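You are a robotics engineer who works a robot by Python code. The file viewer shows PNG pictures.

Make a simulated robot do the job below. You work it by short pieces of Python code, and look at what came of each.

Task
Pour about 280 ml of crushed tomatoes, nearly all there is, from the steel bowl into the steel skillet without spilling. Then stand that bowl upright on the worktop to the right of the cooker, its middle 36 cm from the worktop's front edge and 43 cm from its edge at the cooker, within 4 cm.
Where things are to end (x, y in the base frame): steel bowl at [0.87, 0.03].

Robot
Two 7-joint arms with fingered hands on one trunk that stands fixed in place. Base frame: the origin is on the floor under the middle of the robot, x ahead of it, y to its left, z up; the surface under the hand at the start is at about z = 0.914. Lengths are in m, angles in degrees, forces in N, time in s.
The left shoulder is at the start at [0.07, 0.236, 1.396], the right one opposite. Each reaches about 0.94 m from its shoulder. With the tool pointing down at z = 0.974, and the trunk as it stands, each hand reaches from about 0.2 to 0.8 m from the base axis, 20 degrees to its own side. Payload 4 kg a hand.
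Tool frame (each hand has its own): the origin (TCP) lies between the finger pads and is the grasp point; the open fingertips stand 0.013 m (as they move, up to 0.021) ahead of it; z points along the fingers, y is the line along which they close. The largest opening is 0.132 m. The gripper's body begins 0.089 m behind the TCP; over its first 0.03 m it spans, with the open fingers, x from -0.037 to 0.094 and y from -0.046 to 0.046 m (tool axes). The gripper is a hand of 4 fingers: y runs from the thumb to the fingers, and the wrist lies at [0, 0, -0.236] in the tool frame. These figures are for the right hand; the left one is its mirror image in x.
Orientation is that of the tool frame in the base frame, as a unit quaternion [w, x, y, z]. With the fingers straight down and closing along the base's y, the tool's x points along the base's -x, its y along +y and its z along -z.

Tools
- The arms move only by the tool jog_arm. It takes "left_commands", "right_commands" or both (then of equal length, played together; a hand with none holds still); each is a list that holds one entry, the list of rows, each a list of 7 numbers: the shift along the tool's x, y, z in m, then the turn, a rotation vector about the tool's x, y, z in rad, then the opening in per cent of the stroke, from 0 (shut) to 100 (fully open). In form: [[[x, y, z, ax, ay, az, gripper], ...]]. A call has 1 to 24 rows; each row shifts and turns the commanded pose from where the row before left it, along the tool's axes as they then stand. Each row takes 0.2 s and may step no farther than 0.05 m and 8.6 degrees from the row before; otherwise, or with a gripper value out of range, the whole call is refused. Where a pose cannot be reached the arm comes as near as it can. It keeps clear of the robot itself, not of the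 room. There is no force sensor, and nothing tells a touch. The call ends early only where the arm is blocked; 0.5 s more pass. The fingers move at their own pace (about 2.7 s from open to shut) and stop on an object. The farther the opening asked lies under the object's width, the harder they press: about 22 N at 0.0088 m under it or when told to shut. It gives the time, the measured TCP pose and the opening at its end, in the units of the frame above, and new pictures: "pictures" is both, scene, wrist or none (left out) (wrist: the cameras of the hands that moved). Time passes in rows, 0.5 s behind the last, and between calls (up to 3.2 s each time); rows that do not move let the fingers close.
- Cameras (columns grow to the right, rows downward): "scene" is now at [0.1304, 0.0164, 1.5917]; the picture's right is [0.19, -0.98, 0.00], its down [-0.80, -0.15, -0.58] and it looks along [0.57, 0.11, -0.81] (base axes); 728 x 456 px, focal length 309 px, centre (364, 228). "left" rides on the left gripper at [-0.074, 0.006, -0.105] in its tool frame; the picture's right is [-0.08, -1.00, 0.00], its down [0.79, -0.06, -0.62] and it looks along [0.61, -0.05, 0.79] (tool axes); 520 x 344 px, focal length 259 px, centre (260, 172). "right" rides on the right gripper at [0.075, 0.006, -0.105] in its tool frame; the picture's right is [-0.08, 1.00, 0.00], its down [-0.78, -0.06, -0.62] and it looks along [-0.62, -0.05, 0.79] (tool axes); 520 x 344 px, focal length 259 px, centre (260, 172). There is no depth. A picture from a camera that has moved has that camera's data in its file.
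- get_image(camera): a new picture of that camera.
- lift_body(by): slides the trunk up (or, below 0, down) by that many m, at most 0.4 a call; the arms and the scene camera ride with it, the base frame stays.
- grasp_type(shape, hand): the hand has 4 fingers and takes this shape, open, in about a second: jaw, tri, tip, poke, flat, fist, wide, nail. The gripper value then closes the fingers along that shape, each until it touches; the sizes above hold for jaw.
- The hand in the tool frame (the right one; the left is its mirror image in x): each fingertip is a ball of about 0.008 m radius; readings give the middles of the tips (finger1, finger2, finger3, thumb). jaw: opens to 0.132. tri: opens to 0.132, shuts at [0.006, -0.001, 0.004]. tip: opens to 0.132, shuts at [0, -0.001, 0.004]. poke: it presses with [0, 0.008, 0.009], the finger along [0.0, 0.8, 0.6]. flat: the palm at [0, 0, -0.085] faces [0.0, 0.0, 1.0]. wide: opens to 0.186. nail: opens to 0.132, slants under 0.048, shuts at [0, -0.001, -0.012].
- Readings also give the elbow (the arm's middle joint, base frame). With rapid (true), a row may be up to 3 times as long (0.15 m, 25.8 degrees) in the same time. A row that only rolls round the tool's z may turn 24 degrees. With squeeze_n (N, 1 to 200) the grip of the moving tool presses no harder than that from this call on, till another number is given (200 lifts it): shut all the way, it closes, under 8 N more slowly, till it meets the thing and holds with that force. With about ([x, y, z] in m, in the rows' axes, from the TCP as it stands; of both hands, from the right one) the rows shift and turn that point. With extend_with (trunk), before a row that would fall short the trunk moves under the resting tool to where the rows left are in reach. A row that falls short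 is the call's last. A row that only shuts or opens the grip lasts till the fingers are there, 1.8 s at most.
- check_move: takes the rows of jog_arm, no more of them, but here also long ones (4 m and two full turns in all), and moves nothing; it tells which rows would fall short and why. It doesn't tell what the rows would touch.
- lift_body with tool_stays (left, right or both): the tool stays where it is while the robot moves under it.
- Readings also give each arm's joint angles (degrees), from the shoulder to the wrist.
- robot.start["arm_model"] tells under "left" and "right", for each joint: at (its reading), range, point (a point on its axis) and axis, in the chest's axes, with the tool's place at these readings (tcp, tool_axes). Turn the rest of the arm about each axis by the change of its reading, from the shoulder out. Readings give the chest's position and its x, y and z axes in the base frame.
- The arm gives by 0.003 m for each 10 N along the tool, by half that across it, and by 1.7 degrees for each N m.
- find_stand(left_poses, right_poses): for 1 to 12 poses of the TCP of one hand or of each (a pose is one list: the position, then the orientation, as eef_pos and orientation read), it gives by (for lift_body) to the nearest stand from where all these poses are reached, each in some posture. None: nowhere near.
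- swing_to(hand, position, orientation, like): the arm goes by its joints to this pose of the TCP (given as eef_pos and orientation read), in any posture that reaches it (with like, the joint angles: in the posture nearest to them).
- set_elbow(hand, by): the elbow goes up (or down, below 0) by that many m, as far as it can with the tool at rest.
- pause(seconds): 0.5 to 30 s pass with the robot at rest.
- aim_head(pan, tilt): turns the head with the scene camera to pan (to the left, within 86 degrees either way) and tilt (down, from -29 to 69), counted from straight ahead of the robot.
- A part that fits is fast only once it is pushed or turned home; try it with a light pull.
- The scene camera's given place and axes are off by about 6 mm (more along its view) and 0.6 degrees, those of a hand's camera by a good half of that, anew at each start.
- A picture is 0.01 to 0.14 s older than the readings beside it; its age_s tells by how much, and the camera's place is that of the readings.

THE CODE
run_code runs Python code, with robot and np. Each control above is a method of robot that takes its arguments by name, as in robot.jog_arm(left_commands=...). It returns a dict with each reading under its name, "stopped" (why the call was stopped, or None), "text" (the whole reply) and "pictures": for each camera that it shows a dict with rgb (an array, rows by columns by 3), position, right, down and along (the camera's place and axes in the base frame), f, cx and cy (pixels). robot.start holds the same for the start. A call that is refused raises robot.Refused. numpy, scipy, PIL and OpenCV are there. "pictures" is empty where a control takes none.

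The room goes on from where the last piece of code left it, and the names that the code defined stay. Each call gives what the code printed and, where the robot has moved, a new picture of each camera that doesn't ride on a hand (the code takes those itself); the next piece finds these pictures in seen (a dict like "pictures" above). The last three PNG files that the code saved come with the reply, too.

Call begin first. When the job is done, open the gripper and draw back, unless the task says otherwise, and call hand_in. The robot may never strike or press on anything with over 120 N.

Request:
begin()

```text
The code runs in /workdir/runs/start0.
t: 0.0
left_eef_pos: [0.4675, 0.4455, 1.3439]
left_orientation: [-0.001, 0.001, 1.0, 0.0]
left_grip_width: 0.1319
left_shape: jaw
left_fingertips: [[-0.0233, 0.0736, 0.0043], [0.0003, 0.0737, 0.0052], [0.0235, 0.0741, 0.0042], [-0.0006, -0.0763, 0.0038]]
left_joint angles: [-10.7, 146.0, 6.9, 99.2, -66.4, 51.7, -149.9]
left_elbow: [0.1536, 0.4262, 1.6732]
right_eef_pos: [0.5599, -0.0255, 1.274]
right_orientation: [0.0, 0.0, 1.0, 0.0]
right_grip_width: 0.132
right_shape: jaw
right_fingertips: [[0.0226, 0.0747, 0.0053], [0.0, 0.0734, 0.0042], [-0.0228, 0.0745, 0.005], [-0.0006, -0.0748, 0.0038]]
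right_joint angles: [124.1, 7.4, -109.1, 78.4, -83.7, 35.7, 67.3]
right_elbow: [0.3634, -0.2513, 1.5805]
trunk travel left (down, up): [-0.875, 0.065]
chest position: [0.0042, 0.0019, 1.3966]
chest axes: [[1.0, -0.0002, -0.0034], [0.0002, 1.0, -0.0014], [0.0034, 0.0014, 1.0]]
head pan, tilt: [10.8, 54.2]
at 0 s; pictures: scene
```

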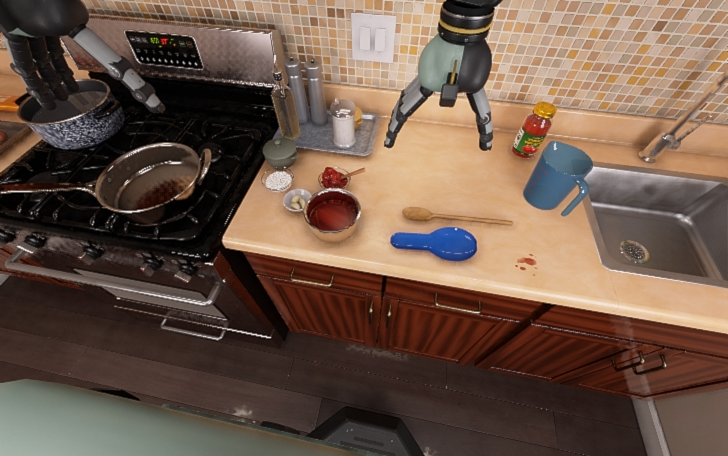

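```python
from PIL import Image
import json
print(robot.start.keys())
for k,v in robot.start.items():
    if k not in('pictures','text'): print(k,v)
def save(p,name,s=2,crop=None):
    im=Image.fromarray(np.asarray(p['rgb']).astype('uint8'))
    if crop: im=im.crop(crop)
    im=im.resize((int(im.width*s),int(im.height*s)),Image.LANCZOS); im.save(name)
P={}
for c in['scene','left','right']:
    r=robot.get_image(camera=c); P[c]=r['pictures'][c]
    print(c,{k:v for k,v in P[c].items() if k!='rgb'})
    save(P[c],c+'.png',2)
```

```text
dict_keys(['stopped', 'text', 't', 'left_eef_pos', 'left_orientation', 'left_grip_width', 'left_shape', 'left_fingertips', 'left_joint angles', 'left_elbow', 'right_eef_pos', 'right_orientation', 'right_grip_width', 'right_shape', 'right_fingertips', 'right_joint angles', 'right_elbow', 'trunk travel left (down, up)', 'chest position', 'chest axes', 'head pan, tilt', 'pictures', 'arm_model'])
stopped None
t 0.0
left_eef_pos [0.4675, 0.4455, 1.3439]
left_orientation [-0.001, 0.001, 1.0, 0.0]
left_grip_width 0.1319
left_shape jaw
left_fingertips [[-0.0233, 0.0736, 0.0043], [0.0003, 0.0737, 0.0052], [0.0235, 0.0741, 0.0042], [-0.0006, -0.0763, 0.0038]]
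left_joint angles [-10.7, 146.0, 6.9, 99.2, -66.4, 51.7, -149.9]
left_elbow [0.1536, 0.4262, 1.6732]
right_eef_pos [0.5599, -0.0255, 1.274]
right_orientation [0.0, 0.0, 1.0, 0.0]
right_grip_width 0.132
right_shape jaw
right_fingertips [[0.0226, 0.0747, 0.0053], [0.0, 0.0734, 0.0042], [-0.0228, 0.0745, 0.005], [-0.0006, -0.0748, 0.0038]]
right_joint angles [124.1, 7.4, -109.1, 78.4, -83.7, 35.7, 67.3]
right_elbow [0.3634, -0.2513, 1.5805]
trunk travel left (down, up) [-0.875, 0.065]
chest position [0.0042, 0.0019, 1.3966]
chest axes [[1.0, -0.0002, -0.0034], [0.0002, 1.0, -0.0014], [0.0034, 0.0014, 1.0]]
head pan, tilt [10.8, 54.2]
arm_model {'left': {'at': [-10.69, 146.0, 6.9, 99.17, -66.37, 51.67, -149.91], 'range': [[-66.0, 170.0], [-23.0, 147.0], [-147.0, 147.0], [2.0, 144.0], [-84.0, 84.0], [-115.0, 115.0], [-172.0, 172.0]], 'point': [[0.0653, 0.1603, 0.0007], [0.0653, 0.2336, 0.0008], [0.081, 0.2917, 0.0859], [0.1487, 0.4243, 0.2807], [0.425, 0.3887, 0.2372], [0.4562, 0.442, 0.1888], [0.4565, 0.4421, 0.1338]], 'axis': [[0.0, -1.0, -0.0014], [0.9833, 0.0003, -0.1821], [-0.151, -0.558, -0.816], [0.0171, 0.8238, -0.5666], [-0.3066, -0.535, -0.7872], [-0.865, 0.5017, -0.0041], [-0.0058, -0.0019, 1.0]], 'slides': [False, False, False, False, False, False, False], 'tcp': [0.4575, 0.4425, -0.0476], 'tool_axes': [[-1.0, 0.0003, -0.0058], [0.0003, 1.0, 0.0019], [0.0058, 0.0019, -1.0]]}, 'right': {'at': [124.1, 7.37, -109.11, 78.35, -83.68, 35.67, 67.26], 'range': [[-66.0, 170.0], [-23.0, 147.0], [-147.0, 147.0], [2.0, 144.0], [-84.0, 84.0], [-115.0, 115.0], [-172.0, 172.0]], 'point': [[0.0653, -0.1642, 0.0003], [0.0653, -0.2374, 0.0002], [0.1507, -0.2509, 0.0584], [0.3588, -0.2528, 0.1879], [0.5066, -0.0128, 0.1829], [0.5493, -0.0303, 0.1194], [0.5497, -0.0302, 0.0644]], 'axis':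 [[0.0, -1.0, -0.0014], [0.5635, 0.0011, -0.8261], [0.8193, -0.129, 0.5586], [-0.4978, 0.3235, 0.8047], [0.745, -0.3156, 0.5877], [0.3866, 0.9223, 0.0052], [0.0072, 0.0026, -1.0]], 'slides': [False, False, False, False, False, False, False], 'tcp': [0.551, -0.0297, -0.117], 'tool_axes': [[-1.0, 0.0, -0.0072], [0.0, 1.0, 0.0026], [0.0072, 0.0026, -1.0]]}}
scene {'position': array([0.1304, 0.0164, 1.5917]), 'right': array([ 1.867e-01, -9.824e-01,  7.000e-04]), 'down': array([-0.7992, -0.1523, -0.5814]), 'along': array([ 0.5713,  0.1079, -0.8136]), 'f': 308.8, 'cx': 364.0, 'cy': 228.0, 'age_s': 0.019}
left {'position': array([0.5427, 0.4523, 1.4462]), 'right': array([ 7.610e-02, -9.971e-01,  2.000e-04]), 'down': array([-0.7837, -0.0597,  0.6182]), 'along': array([-0.6164, -0.0472, -0.786 ]), 'f': 258.7, 'cx': 260.0, 'cy': 172.0, 'age_s': 0.029}
right {'position': array([ 0.4867, -0.019 ,  1.3792]), 'right': array([ 0.0794,  0.9969, -0.0022]), 'down': array([ 0.7854, -0.0612,  0.6159]), 'along': array([ 0.6138, -0.0506, -0.7878]), 'f': 258.7, 'cx': 260.0, 'cy': 172.0, 'age_s': 0.031}
at 0 s; pictures: scene.png, left.png, right.png
```

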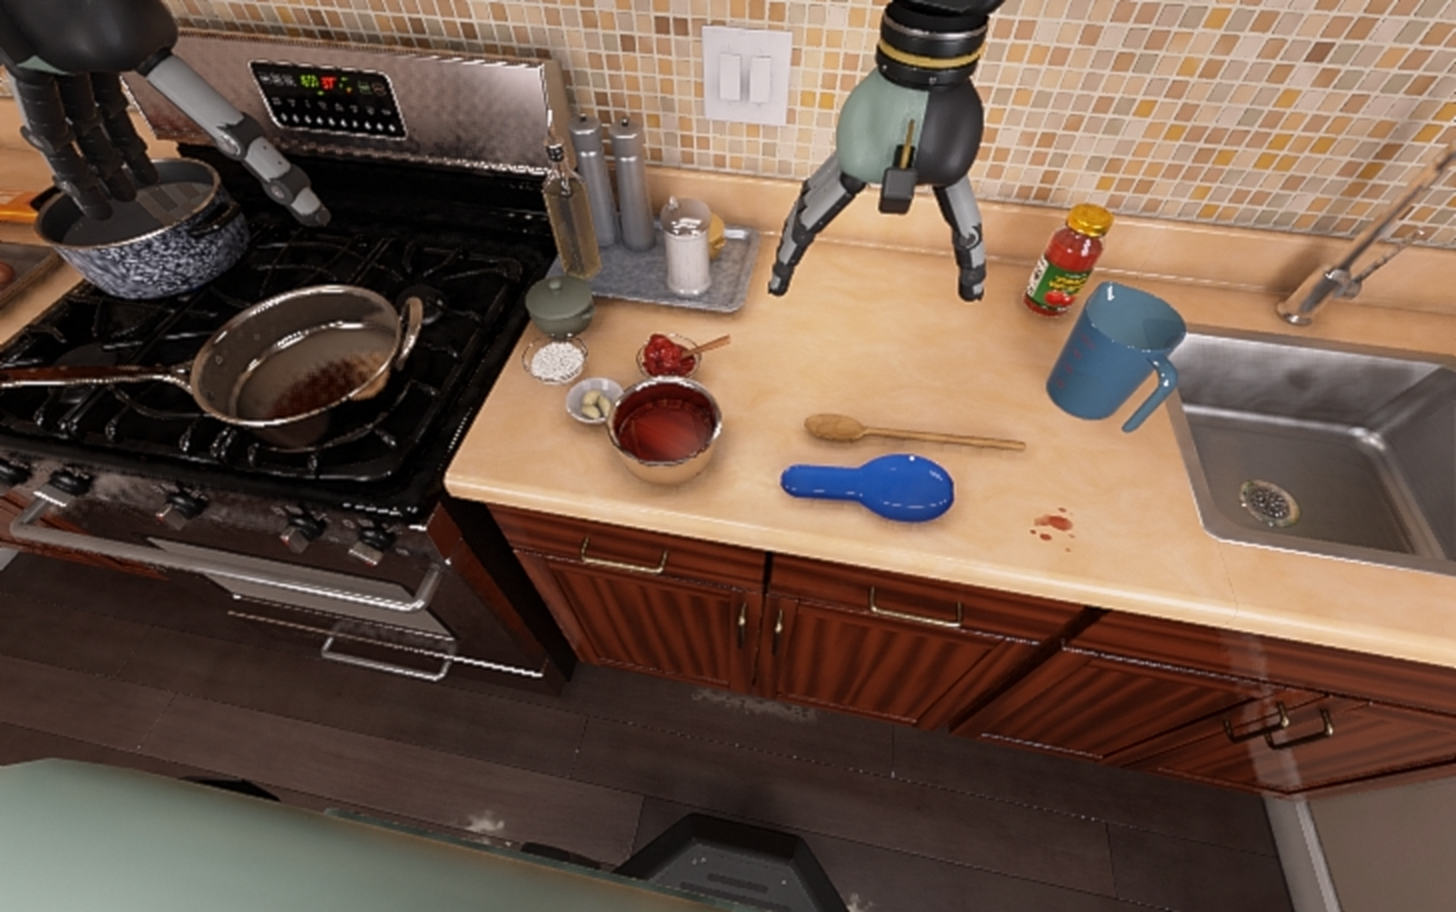

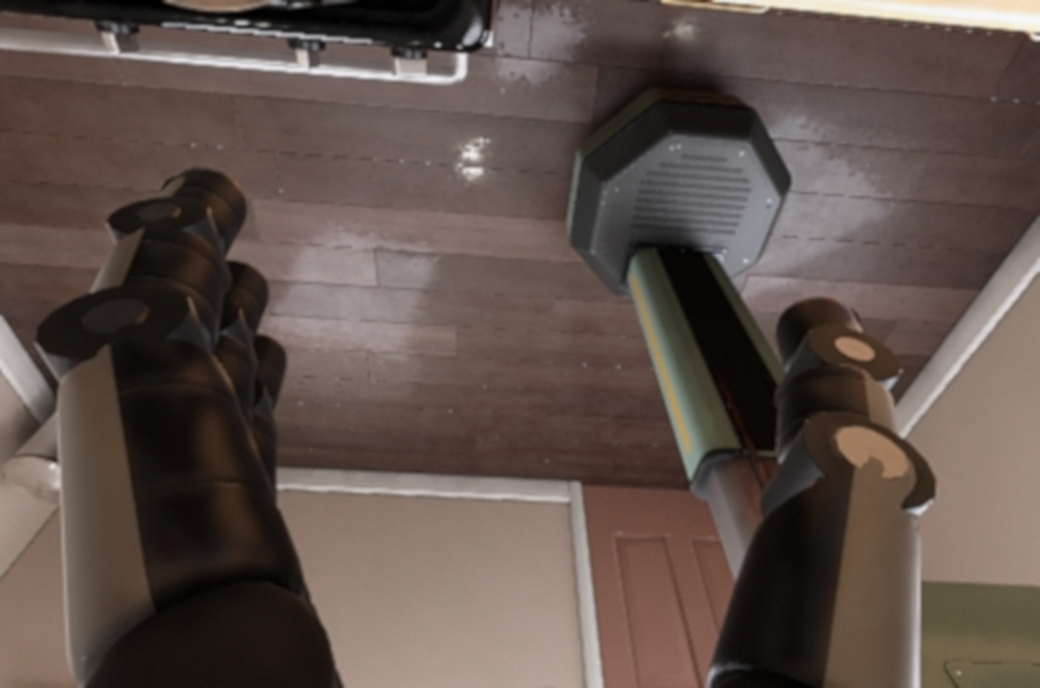

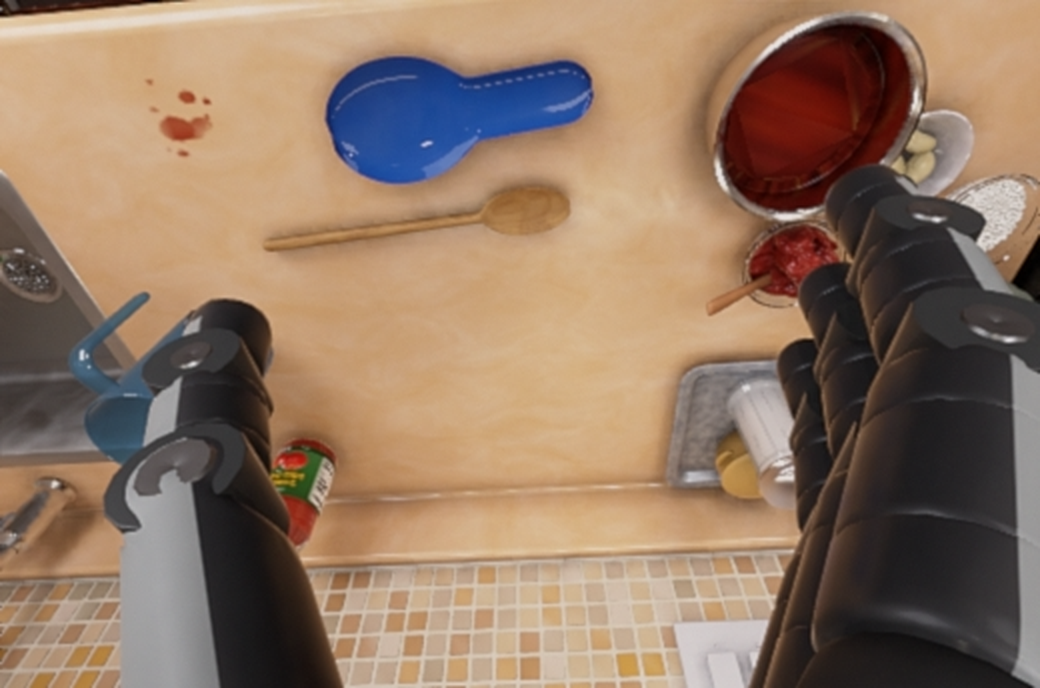

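```python
from scipy.spatial.transform import Rotation as Rot
from PIL import ImageDraw
def ray(p,u,v):
    d=np.array(p['along'])+np.array(p['right'])*(u-p['cx'])/p['f']+np.array(p['down'])*(v-p['cy'])/p['f']
    return np.array(p['position']),d/np.linalg.norm(d)
def onz(p,u,v,z):
    o,d=ray(p,u,v); return o+d*(z-o[2])/d[2]
def proj(p,X):
    X=np.asarray(X,float)-np.array(p['position'])
    w=X@np.array(p['along'])
    return np.stack([p['cx']+p['f']*(X@np.array(p['right']))/w,p['cy']+p['f']*(X@np.array(p['down']))/w],-1)
def tri(obs):
    A=np.zeros((3,3));b=np.zeros(3)
    for p,u,v in obs:
        o,d=ray(p,u,v);M=np.eye(3)-np.outer(d,d);A+=M;b+=M@o
    return np.linalg.solve(A,b)
def zoom(p,name,box,s=6,pts=None,grid=20):
    im=Image.fromarray(np.asarray(p['rgb']).astype('uint8')).crop(box)
    im=im.resize((int(im.width*s),int(im.height*s)),Image.BICUBIC)
    d=ImageDraw.Draw(im)
    if grid:
        for x in range((box[0]//grid+1)*grid,box[2],grid):
            d.line([((x-box[0])*s,0),((x-box[0])*s,8)],fill='cyan');d.text(((x-box[0])*s+2,8),str(x),fill='cyan')
        for y in range((box[1]//grid+1)*grid,box[3],grid):
            d.line([(0,(y-box[1])*s),(8,(y-box[1])*s)],fill='cyan');d.text((10,(y-box[1])*s-4),str(y),fill='cyan')
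    if pts is not None:
        for u,v in pts:
            x=(u-box[0])*s;y=(v-box[1])*s
            d.ellipse([x-1.5,y-1.5,x+1.5,y+1.5],fill='lime')
    im.save(name)
S0=P['scene'];R0=P['right']
zoom(S0,'a.png',(250,130,400,260),8)
zoom(S0,'b.png',(0,100,240,270),6)
zoom(R0,'c.png',(330,0,520,170),7)
for n,(u,v) in dict(corner=(224,241),edge1=(400,272),edge2=(620,305),leftedge=(265,165),bowlbase=(333,228),garlic=(298,203),paste=(334,182),salt=(278,181)).items():
    print(n,onz(S0,u,v,0.914).round(3))
print(proj(S0,[0.87,0.03,0.914]))
```

```text
corner [0.497 0.458 0.914]
edge1 [ 0.493 -0.005  0.914]
edge2 [ 0.503 -0.51   0.914]
leftedge [0.788 0.459 0.914]
bowlbase [0.591 0.188 0.914]
garlic [0.657 0.308 0.914]
paste [0.757 0.227 0.914]
salt [0.729 0.395 0.914]
[403.33642763 164.95168118]
at 0 s; pictures: a.png, b.png, c.png
```

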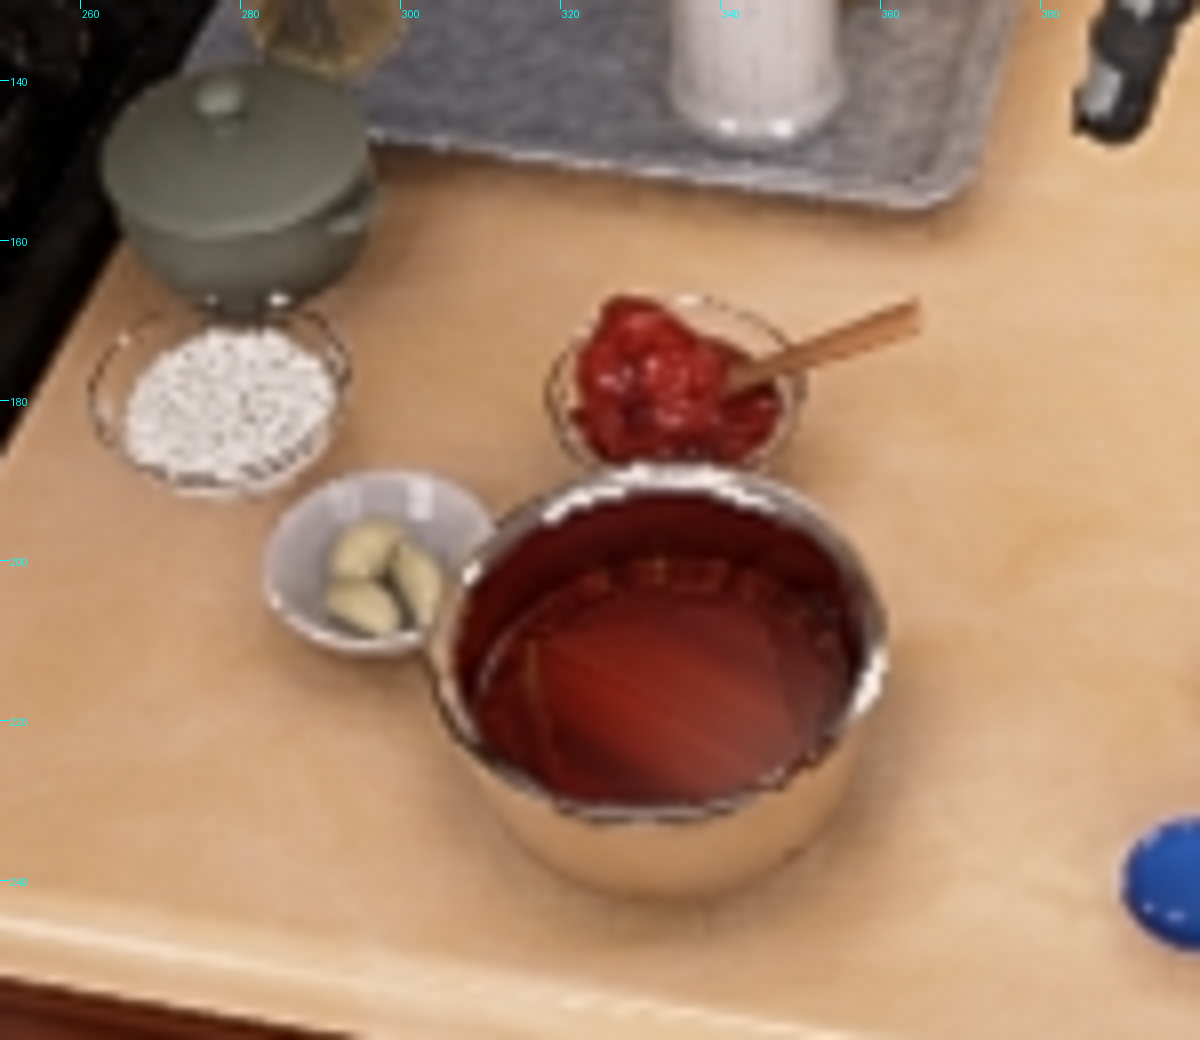

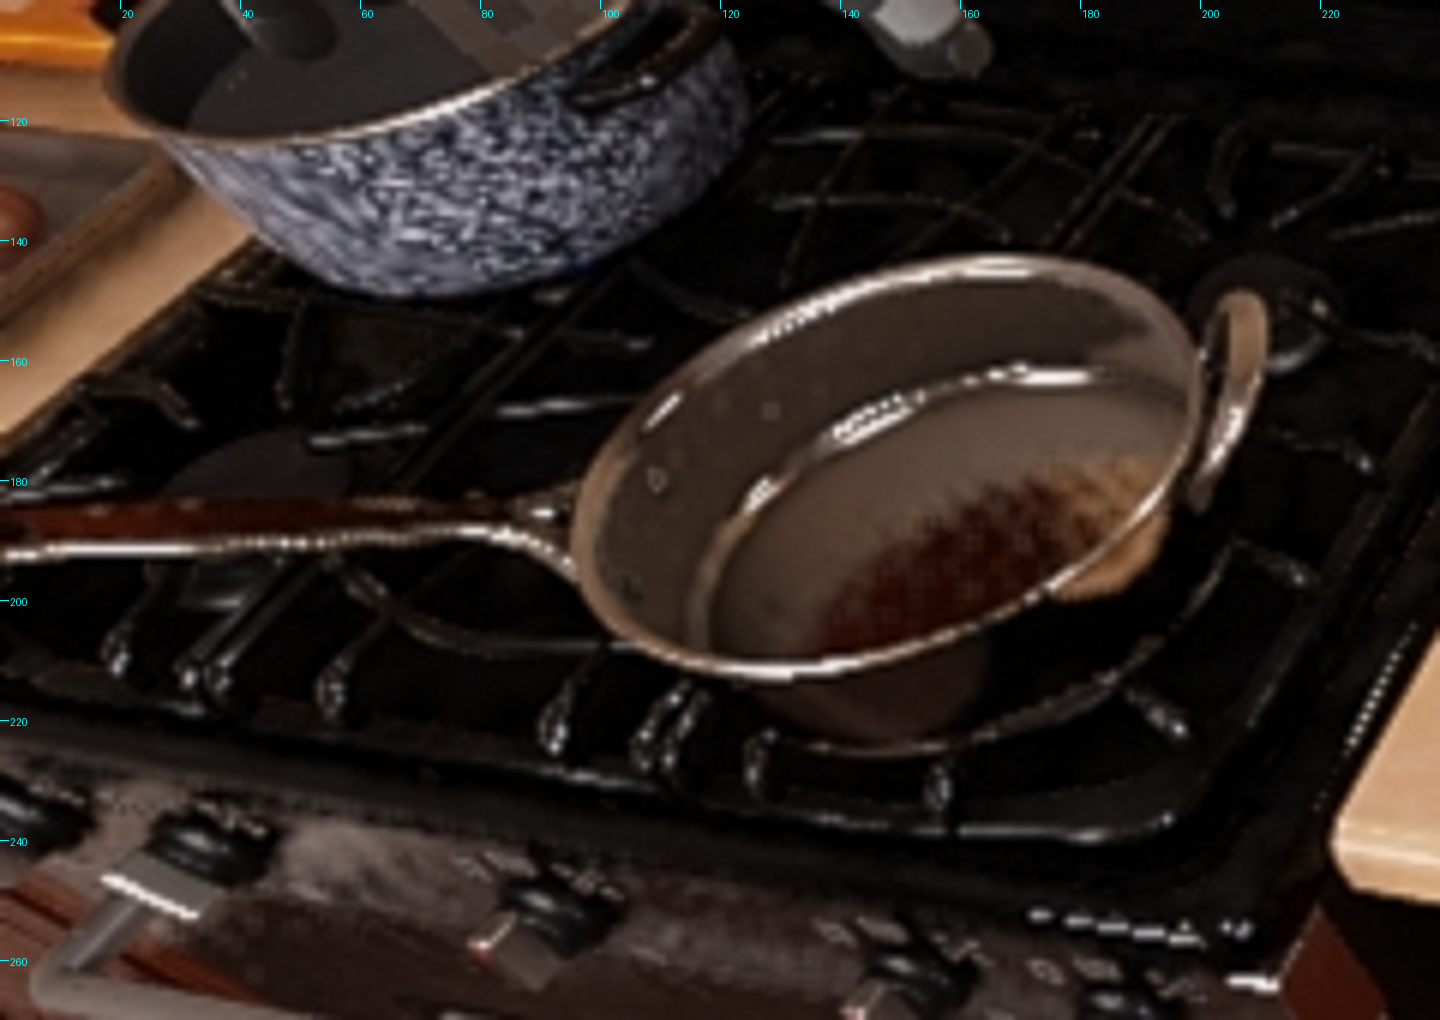

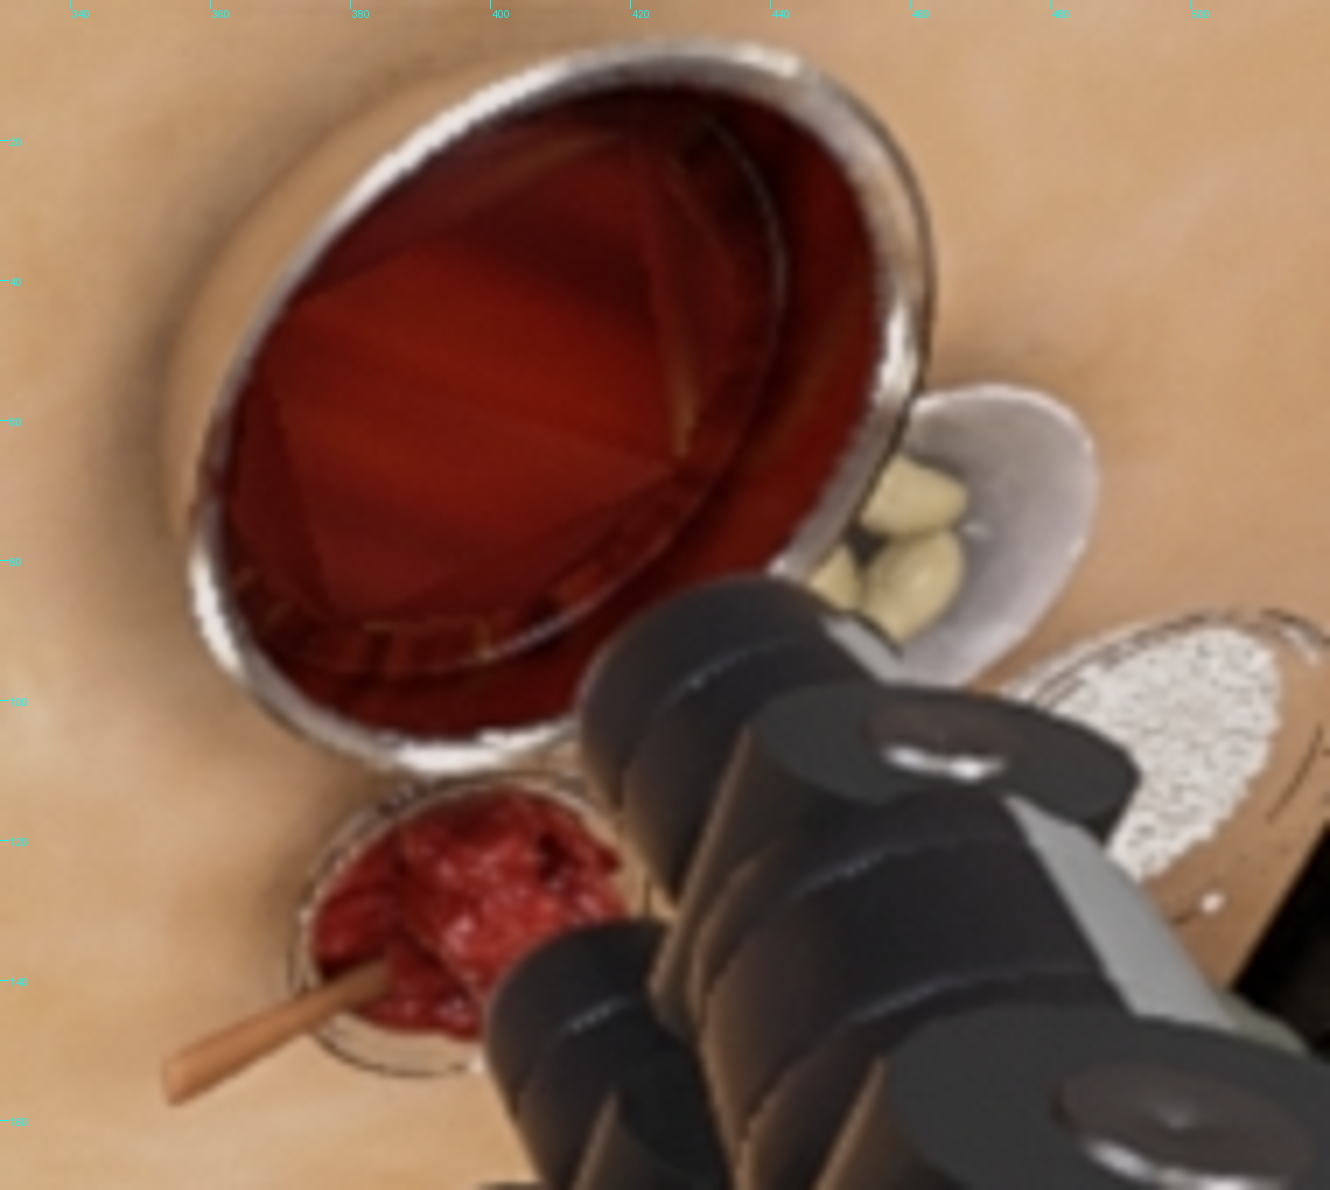

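```python
from scipy.optimize import least_squares
def zp(pts,box,s): return [(box[0]+x/s,box[1]+y/s) for x,y in pts]
rimS=zp([(430,640),(465,550),(540,495),(660,462),(780,490),(860,560),(888,650),(860,730),(770,797),(640,824),(520,795),(450,725)],(250,130),8)
rimR=zp([(700,40),(830,80),(915,190),(935,300),(905,430),(840,540),(450,775),(330,755),(230,680),(190,570),(215,420),(290,260),(400,140),(550,62)],(330,0),7)
def fitc(obs,x0,fixz=None):
    def res(x):
        z=x[2] if fixz is None else fixz
        return np.concatenate([[np.linalg.norm(onz(p,u,v,z)[:2]-x[:2])-x[3] for u,v in pts] for p,pts in obs])
    r=least_squares(res,x0); return r.x,np.abs(r.fun).max()
print(fitc([(S0,rimS),(R0,rimR)],[0.59,0.19,0.99,0.065]))
for z in(0.97,0.98,0.99,1.0):
    print(z,fitc([(S0,rimS)],[0.59,0.19,z,0.065],z),fitc([(R0,rimR)],[0.59,0.19,z,0.065],z))
panS=zp([(572,540),(600,450),(690,365),(830,285),(1000,253),(1130,280),(1200,370),(1180,480),(1080,585),(940,645),(790,680),(660,660),(590,605)],(0,100),6)
for z in(0.97,1.0,1.02,1.04):
    print(z,fitc([(S0,panS)],[0.59,0.7,z,0.12],z))
```

```text
(array([0.61675149, 0.19524734, 0.9633416 , 0.07560826]), np.float64(0.004613902625403399))
0.97 (array([0.60976961, 0.19046791, 1.00579081, 0.0743272 ]), np.float64(0.0020950793811499308)) (array([0.61680113, 0.19447959, 0.97207827, 0.07515609]), np.float64(0.001837540144454572))
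0.98 (array([0.602059  , 0.18766804, 0.98      , 0.07313166]), np.float64(0.002061391781605082)) (array([0.61362173, 0.18926259, 2.14155589, 0.07331943]), np.float64(0.0017926340869084678))
0.99 (array([0.59434837, 0.18486817, 0.98886665, 0.07193611]), np.float64(0.0020276861115564315)) (array([0.61044232, 0.18404559, 2.17329499, 0.07148278]), np.float64(0.0017477276814317905))
1.0 (array([0.58663787, 0.18206836, 0.99996809, 0.07074057]), np.float64(0.0019940201257992035)) (array([0.60726306, 0.17882865, 0.96329426, 0.06964617]), np.float64(0.0017027972974513195))
0.97 (array([0.63618809, 0.72660009, 1.22019537, 0.13879817]), np.float64(0.0039751897954602156))
1.0 (array([0.61178141, 0.69232954, 1.00000499, 0.13210049]), np.float64(0.003783380573131573))
1.02 (array([0.59551028, 0.6694825 , 1.02201315, 0.12763538]), np.float64(0.003655495724042529))
1.04 (array([0.57923915, 0.64663547, 0.96014513, 0.12317026]), np.float64(0.003527615457867034))
at 0 s; pictures: none, as the robot has not moved
```

```python
def q2R(q): return Rot.from_quat([q[1],q[2],q[3],q[0]]).as_matrix()
def R2q(R):
    q=Rot.from_matrix(R).as_quat(); return [float(q[3]),float(q[0]),float(q[1]),float(q[2])]
ST=dict(robot.start)
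GR={'left':100,'right':100}
def upd(r):
    for k,v in r.items():
        if k not in('pictures',): ST[k]=v
    if r.get('stopped'): print('STOPPED',r['stopped'])
    return r
def pose(h): return np.array(ST[h+'_eef_pos']),q2R(ST[h+'_orientation'])
def rows_from(poses,start,g):
    p,R=start;out=[]
    for i,(p2,R2) in enumerate(poses):
        gi=g[i] if hasattr(g,'__len__') else g
        out.append([*map(float,R.T@(p2-p)),*map(float,Rot.from_matrix(R.T@R2).as_rotvec()),float(gi)]);p,R=p2,R2
    return out
def interp(a,b,step=0.03,ang=6,smooth=False,n=None):
    p,R=a;p2,R2=b;p2=np.array(p2,float)
    rv=Rot.from_matrix(R.T@R2).as_rotvec()
    if n is None: n=max(1,int(np.ceil(max(np.linalg.norm(p2-p)/step,np.degrees(np.linalg.norm(rv))/ang)*(1.571 if smooth else 1))))
    ts=np.arange(1,n+1)/n
    if smooth: ts=(1-np.cos(np.pi*ts))/2
    return [(p+(p2-p)*t,R@Rot.from_rotvec(rv*t).as_matrix()) for t in ts]
def play(h,poses,g=None,**kw):
    if g is None: g=GR[h]
    GR[h]=g
    rows=rows_from(poses,pose(h),g)
    for i in range(0,len(rows),24):
        r=upd(robot.jog_arm(**{h+'_commands':[rows[i:i+24]]},**kw))
        if r['stopped']: print(r['text']);break
    p,R=pose(h)
    print(h,'at',p.round(4),'err mm',(1000*(p-poses[-1][0])).round(1),'deg',round(np.degrees(Rot.from_matrix(R.T@poses[-1][1]).magnitude()),2),'w',ST[h+'_grip_width'],'J',ST[h+'_joint angles'],'elb',ST[h+'_elbow'],'t',ST['t'])
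    return r
def go(h,p,R=None,g=None,step=0.03,ang=6,smooth=False,n=None,**kw):
    a=pose(h)
    return play(h,interp(a,(p,a[1] if R is None else R),step,ang,smooth,n),g,**kw)
def chk(h,poses):
    r=robot.check_move(**{h+'_commands':[rows_from(poses,pose(h),GR[h])]}); print(r['text']); return r
def Rz(a): return Rot.from_euler('z',a,degrees=True).as_matrix()
def Ry(a): return Rot.from_euler('y',a,degrees=True).as_matrix()
def Rx(a): return Rot.from_euler('x',a,degrees=True).as_matrix()
def HP(head,pitch): return Rz(head)@Ry(90+pitch)   # tool z along heading, pitched down
def img(c):
    r=robot.get_image(camera=c); return r['pictures'][c]
print(HP(0,90).round(2))
chk('right',[(np.array([0.52,0.15,1.15]),HP(0,90))])
```

```text
[[-1.  0.  0.]
 [ 0.  1.  0.]
 [-0.  0. -1.]]
every row is in reach
right fingertips at the last pose, as now bent (base frame): [[0.495, 0.222, 1.146], [0.518, 0.222, 1.146], [0.541, 0.222, 1.146], [0.518, 0.073, 1.147]]
at 0 s; pictures: scene
```

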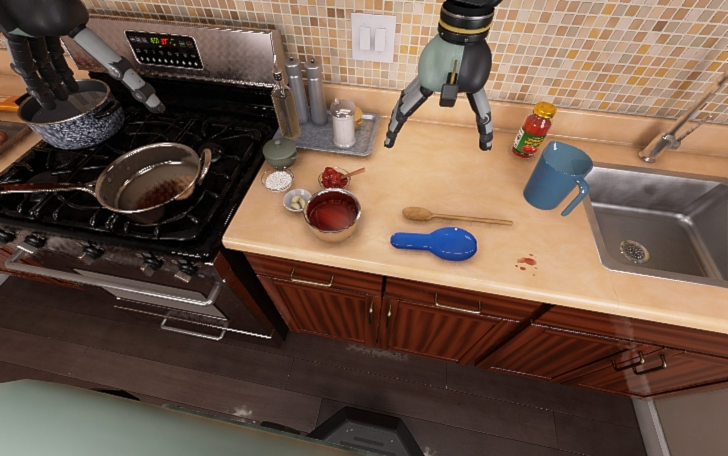

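```python
go('right',[0.54,0.17,1.12],HP(0,90))
R1=img('right'); save(R1,'a.png',2.5)
```

```text
right at [0.5398 0.1651 1.1224] err mm [-0.2 -4.9  2.4] deg 0.41 w 0.132 J [104.2, -21.8, -108.1, 50.9, -79.4, 24.7, 73.1] elb [0.375, -0.0811, 1.4648] t 3.2
at 3 s; pictures: scene, a.png
```

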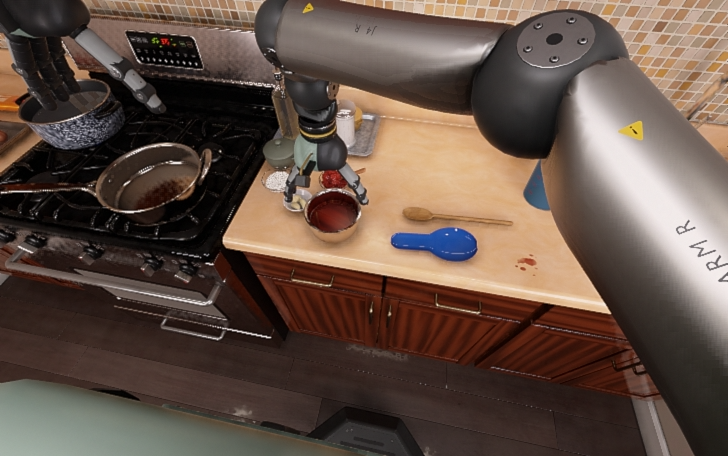

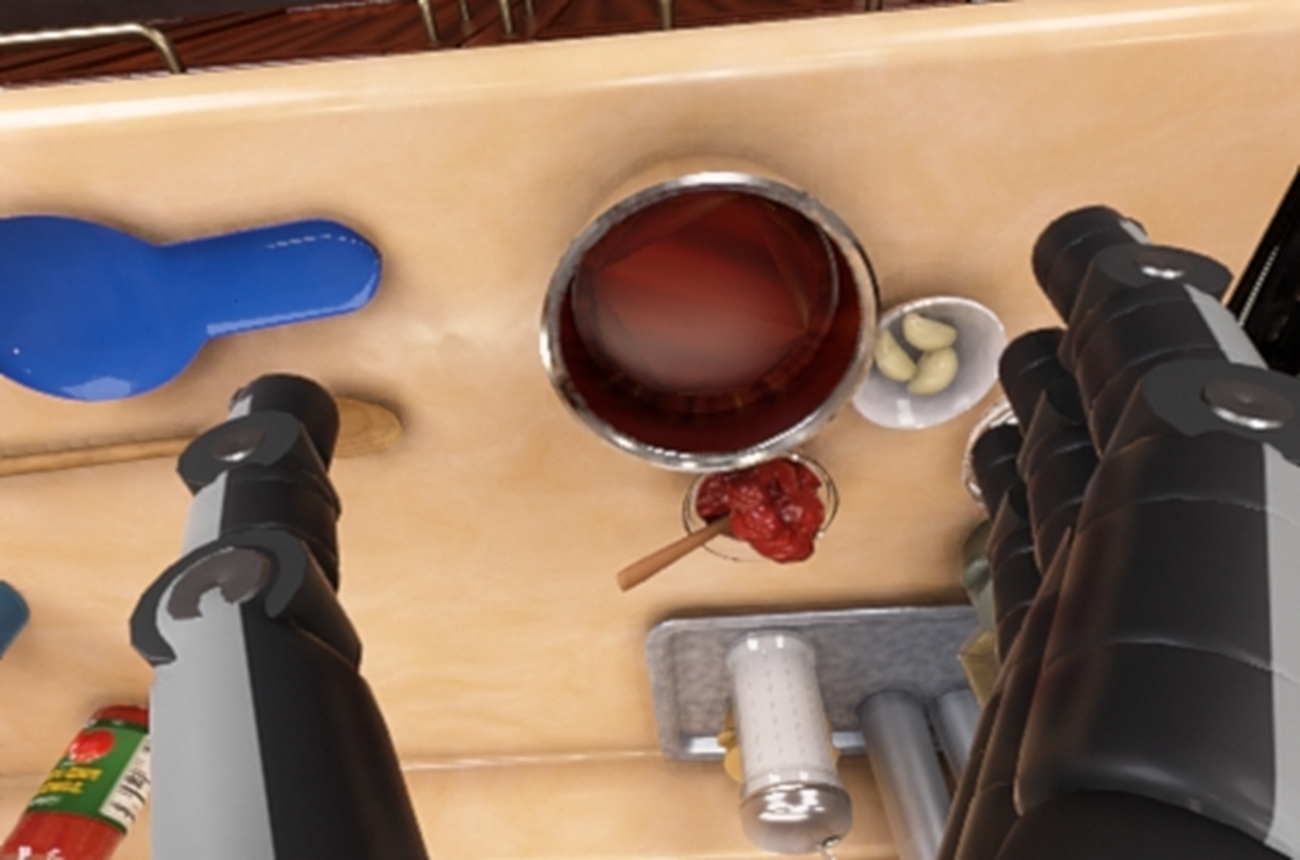

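```python
zoom(R1,'b.png',(200,50,420,240),6)
go('right',[0.47,0.05,1.10],HP(45,60))
chk('right',[(np.array([0.48,0.06,0.985]),HP(45,55))])
go('right',[0.48,0.06,0.985],HP(45,55))
R2=img('right'); save(R2,'a.png',2.5)
```

```text
right at [0.4662 0.0529 1.1004] err mm [-3.8  2.9  0.4] deg 0.38 w 0.132 J [108.4, 18.0, -112.6, 123.6, -50.6, -19.8, 56.1] elb [0.3933, -0.3143, 1.4885] t 5.5
every row is in reach
right fingertips at the last pose, as now bent (base frame): [[0.419, 0.099, 0.967], [0.432, 0.113, 0.981], [0.445, 0.126, 0.994], [0.537, 0.007, 0.981]]
right at [0.4826 0.0599 0.9851] err mm [ 2.6 -0.1  0.1] deg 0.12 w 0.132 J [93.0, 17.2, -123.2, 115.0, -31.6, -35.2, 37.8] elb [0.4089, -0.3144, 1.3958] t 7.0
at 7 s; pictures: scene, b.png, a.png
```

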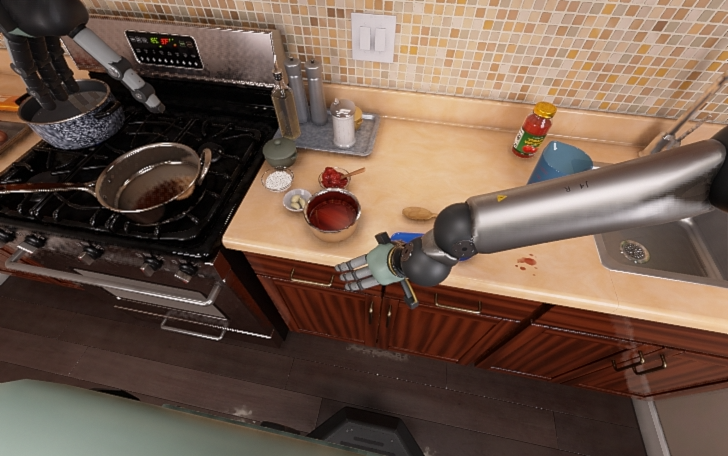

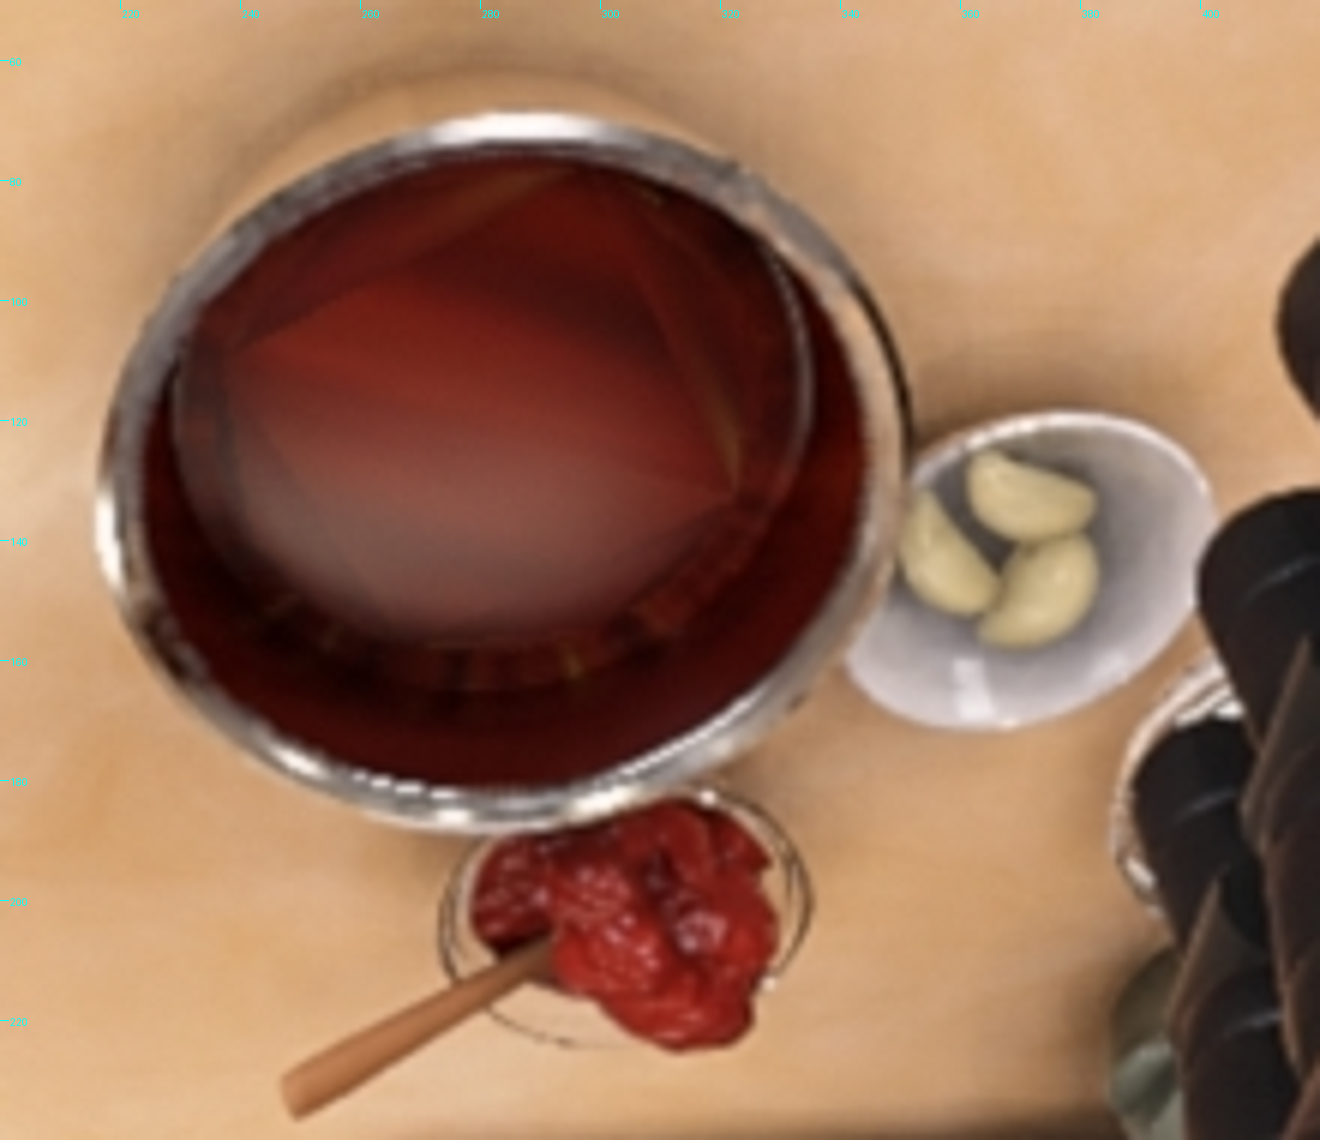

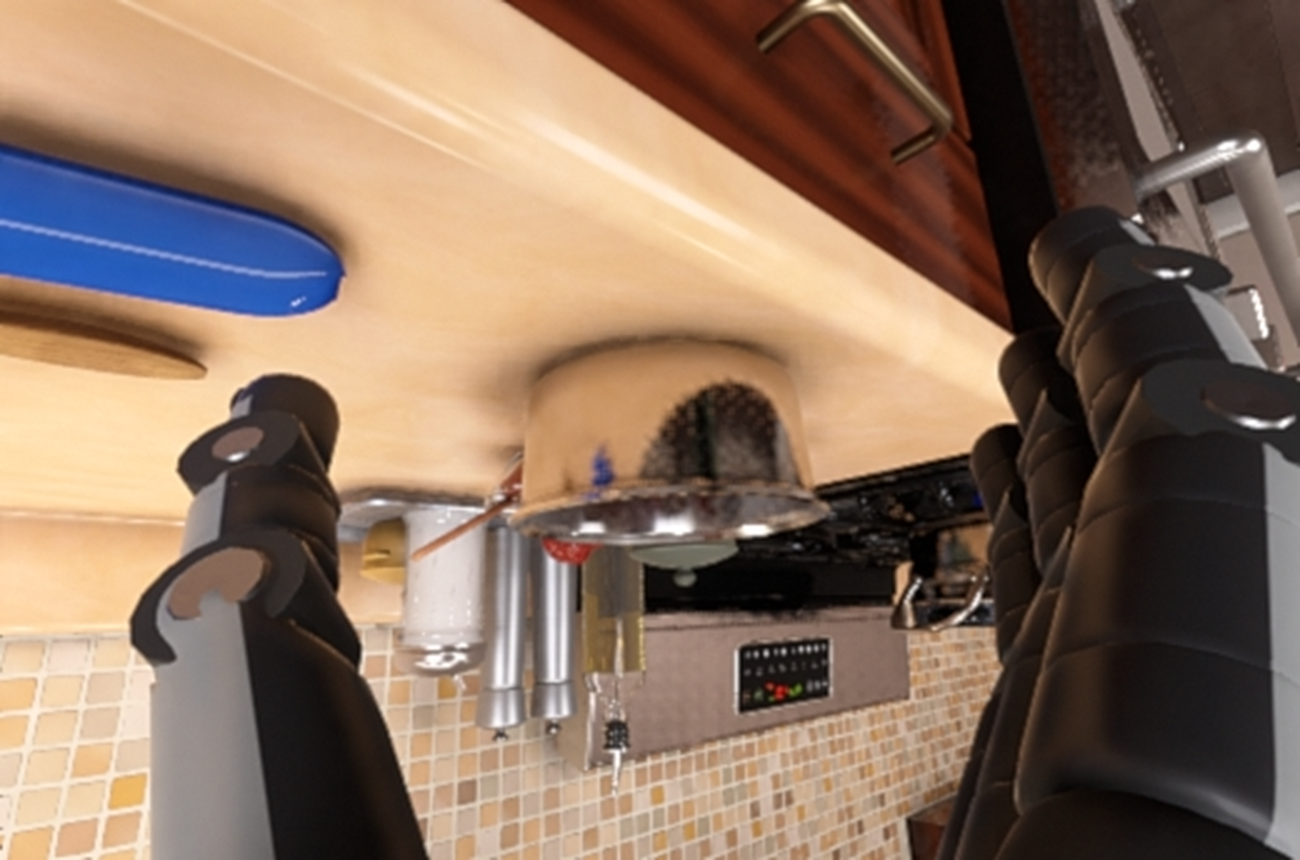

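```python
rimR1=zp([(520,112),(680,140),(830,240),(900,370),(912,470),(890,590),(830,675),(720,760),(490,832),(330,800),(200,715),(120,610),(96,510),(130,360),(220,230),(370,140)],(200,50),6)
x,e=fitc([(R0,rimR),(R1,rimR1)],[0.61,0.19,0.98,0.07]);print(x,e)
x,e=fitc([(S0,rimS),(R0,rimR),(R1,rimR1)],[0.61,0.19,0.98,0.07]);print(x,e)
for z in (0.97,0.975,0.98,0.985): print(z,fitc([(R1,rimR1)],[0.61,0.19,z,0.07],z))
def circ(c,r,z,n=60): 
    t=np.linspace(0,2*np.pi,n,endpoint=False); return np.stack([c[0]+r*np.cos(t),c[1]+r*np.sin(t),np.full(n,z)],1)
zoom(R2,'a.png',(190,120,350,240),8)
print(R2['position'])
```

```text
[0.61301113 0.1881665  0.9824566  0.07310722] 0.0018096213236758474
[0.61433971 0.19039764 0.97307694 0.07484848] 0.008167790417757503
0.97 (array([0.62059081, 0.18912701, 0.96999892, 0.07701357]), np.float64(0.001482095433352107))
0.975 (array([0.61758555, 0.18878891, 0.97443117, 0.07551932]), np.float64(0.0014533242032039456))
0.98 (array([0.6145803 , 0.18845076, 0.97973431, 0.07402507]), np.float64(0.0014245835279844271))
0.985 (array([0.61157501, 0.18811265, 0.985     , 0.07253082]), np.float64(0.0013958323308959075))
[ 0.3921 -0.0215  1.0281]
at 7 s; pictures: a.png
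```

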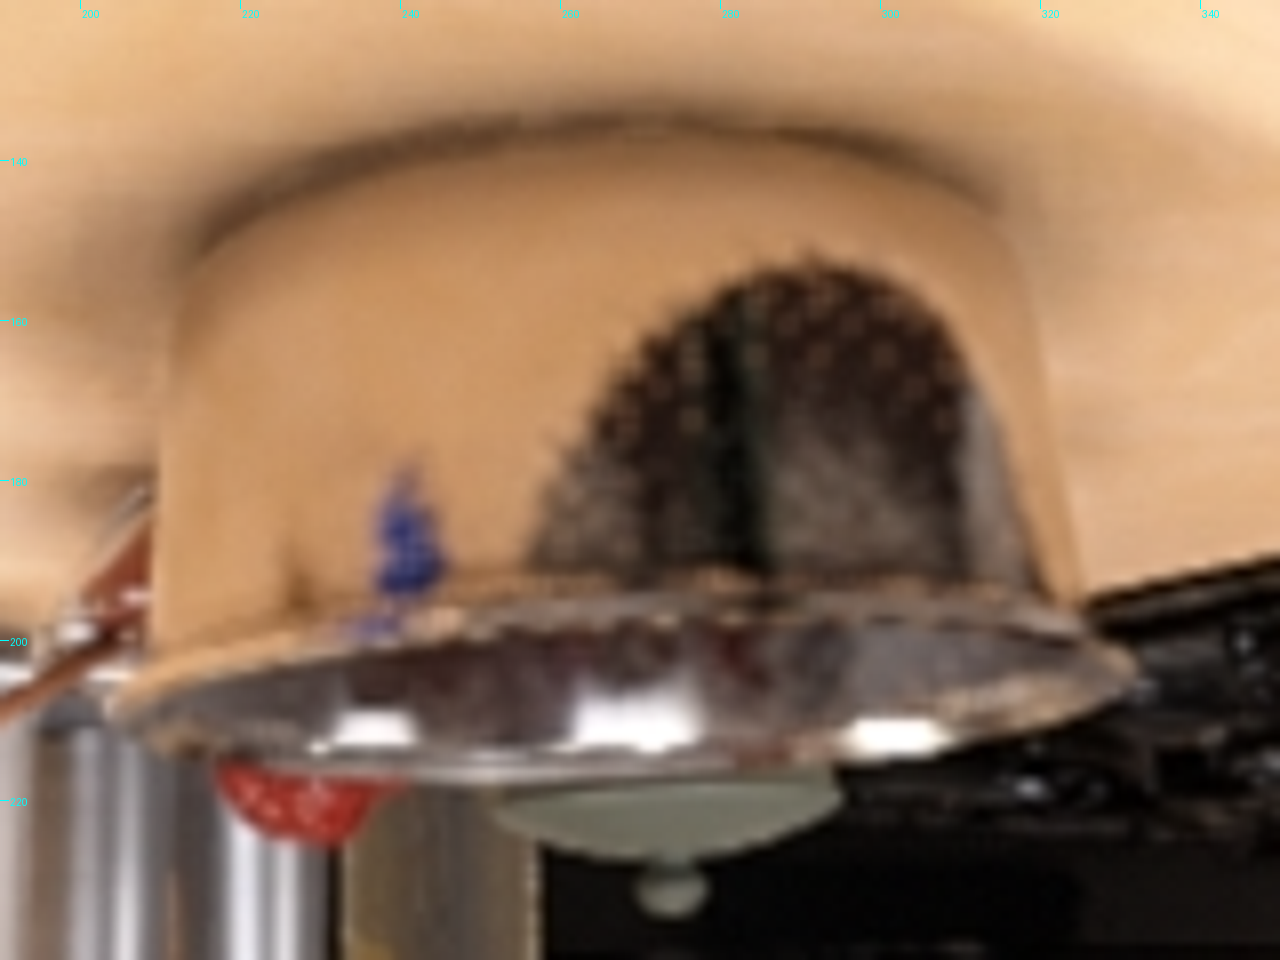

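```python
def prof(p,c,u,v):
    o,d=ray(p,u,v); t=((c-o[:2])@d[:2])/(d[:2]@d[:2]); X=o+t*d
    return np.cross(np.r_[d[:2]/np.linalg.norm(d[:2]),0],np.r_[X[:2]-c,0])[2].round(4),X[2].round(4)
C=np.array([0.613,0.188])
for u,v in zp([(108,708),(150,660),(153,500),(165,340),(195,262),(1137,670),(1088,600),(1060,450),(1025,270),(995,215)],(190,120),8):
    print(round(u),round(v),prof(R2,C,u,v))
pts=np.vstack([proj(R2,circ(C,0.073,0.982)),proj(R2,circ(C,0.058,0.914))])
zoom(R2,'a.png',(190,120,350,240),8,pts)
liq=zp([(175,400),(215,300),(790,290),(812,400),(780,520),(690,630),(500,688),(330,650),(215,550)],(200,50),6)
for z in (0.935,0.94,0.945,0.95,0.955): print(z,fitc([(R1,liq)],[0.61,0.19,z,0.07],z))
gar=zp([(915,470),(1060,410),(1170,440),(1215,520),(1150,665),(980,730),(880,705),(845,650)],(200,50),6)
garS=zp([(265,580),(300,505),(400,472),(480,505),(380,657),(300,635)],(250,130),8)
print('garlic',fitc([(R1,gar)],[0.65,0.3,0.94,0.04],0.94),fitc([(S0,garS)],[0.65,0.3,0.94,0.04],0.94))
pas=zp([(440,930),(470,850),(710,790),(790,830),(815,900),(770,990),(570,1045),(480,1010)],(200,50),6)
print('paste',fitc([(R1,pas)],[0.75,0.22,0.94,0.04],0.945))
```

```text
204 208 (np.float64(-0.0735), np.float64(0.9803))
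209 202 (np.float64(-0.0678), np.float64(0.9733))
209 182 (np.float64(-0.0677), np.float64(0.9498))
211 162 (np.float64(-0.0663), np.float64(0.9251))
214 153 (np.float64(-0.062), np.float64(0.9121))
332 204 (np.float64(0.074), np.float64(0.9821))
326 195 (np.float64(0.0686), np.float64(0.9714))
322 176 (np.float64(0.0672), np.float64(0.9492))
318 154 (np.float64(0.0652), np.float64(0.921))
314 147 (np.float64(0.0618), np.float64(0.9114))
0.935 (array([0.6202631 , 0.19029566, 2.06954011, 0.06547009]), np.float64(0.0018357673951381742))
0.94 (array([0.61762273, 0.18997801, 0.939987  , 0.06435173]), np.float64(0.0018044401856996684))
0.945 (array([0.61498243, 0.18966035, 2.08755971, 0.06323334]), np.float64(0.0017730786039169416))
0.95 (array([ 0.61234213,  0.1893427 , -0.19703136,  0.06211496]), np.float64(0.001741720559256213))
0.955 (array([0.60970183, 0.18902504, 0.95277631, 0.06099658]), np.float64(0.0017103603824270702))
garlic (array([0.66196399, 0.3048289 , 0.9400264 , 0.04101106]), np.float64(0.0010181560440298137)) (array([0.64678537, 0.30035774, 0.94      , 0.04133108]), np.float64(0.001036871031936025))
paste (array([0.7556925 , 0.21966539, 0.94014922, 0.04820343]), np.float64(0.0006122265529826532))
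at 7 s; pictures: a.png
```

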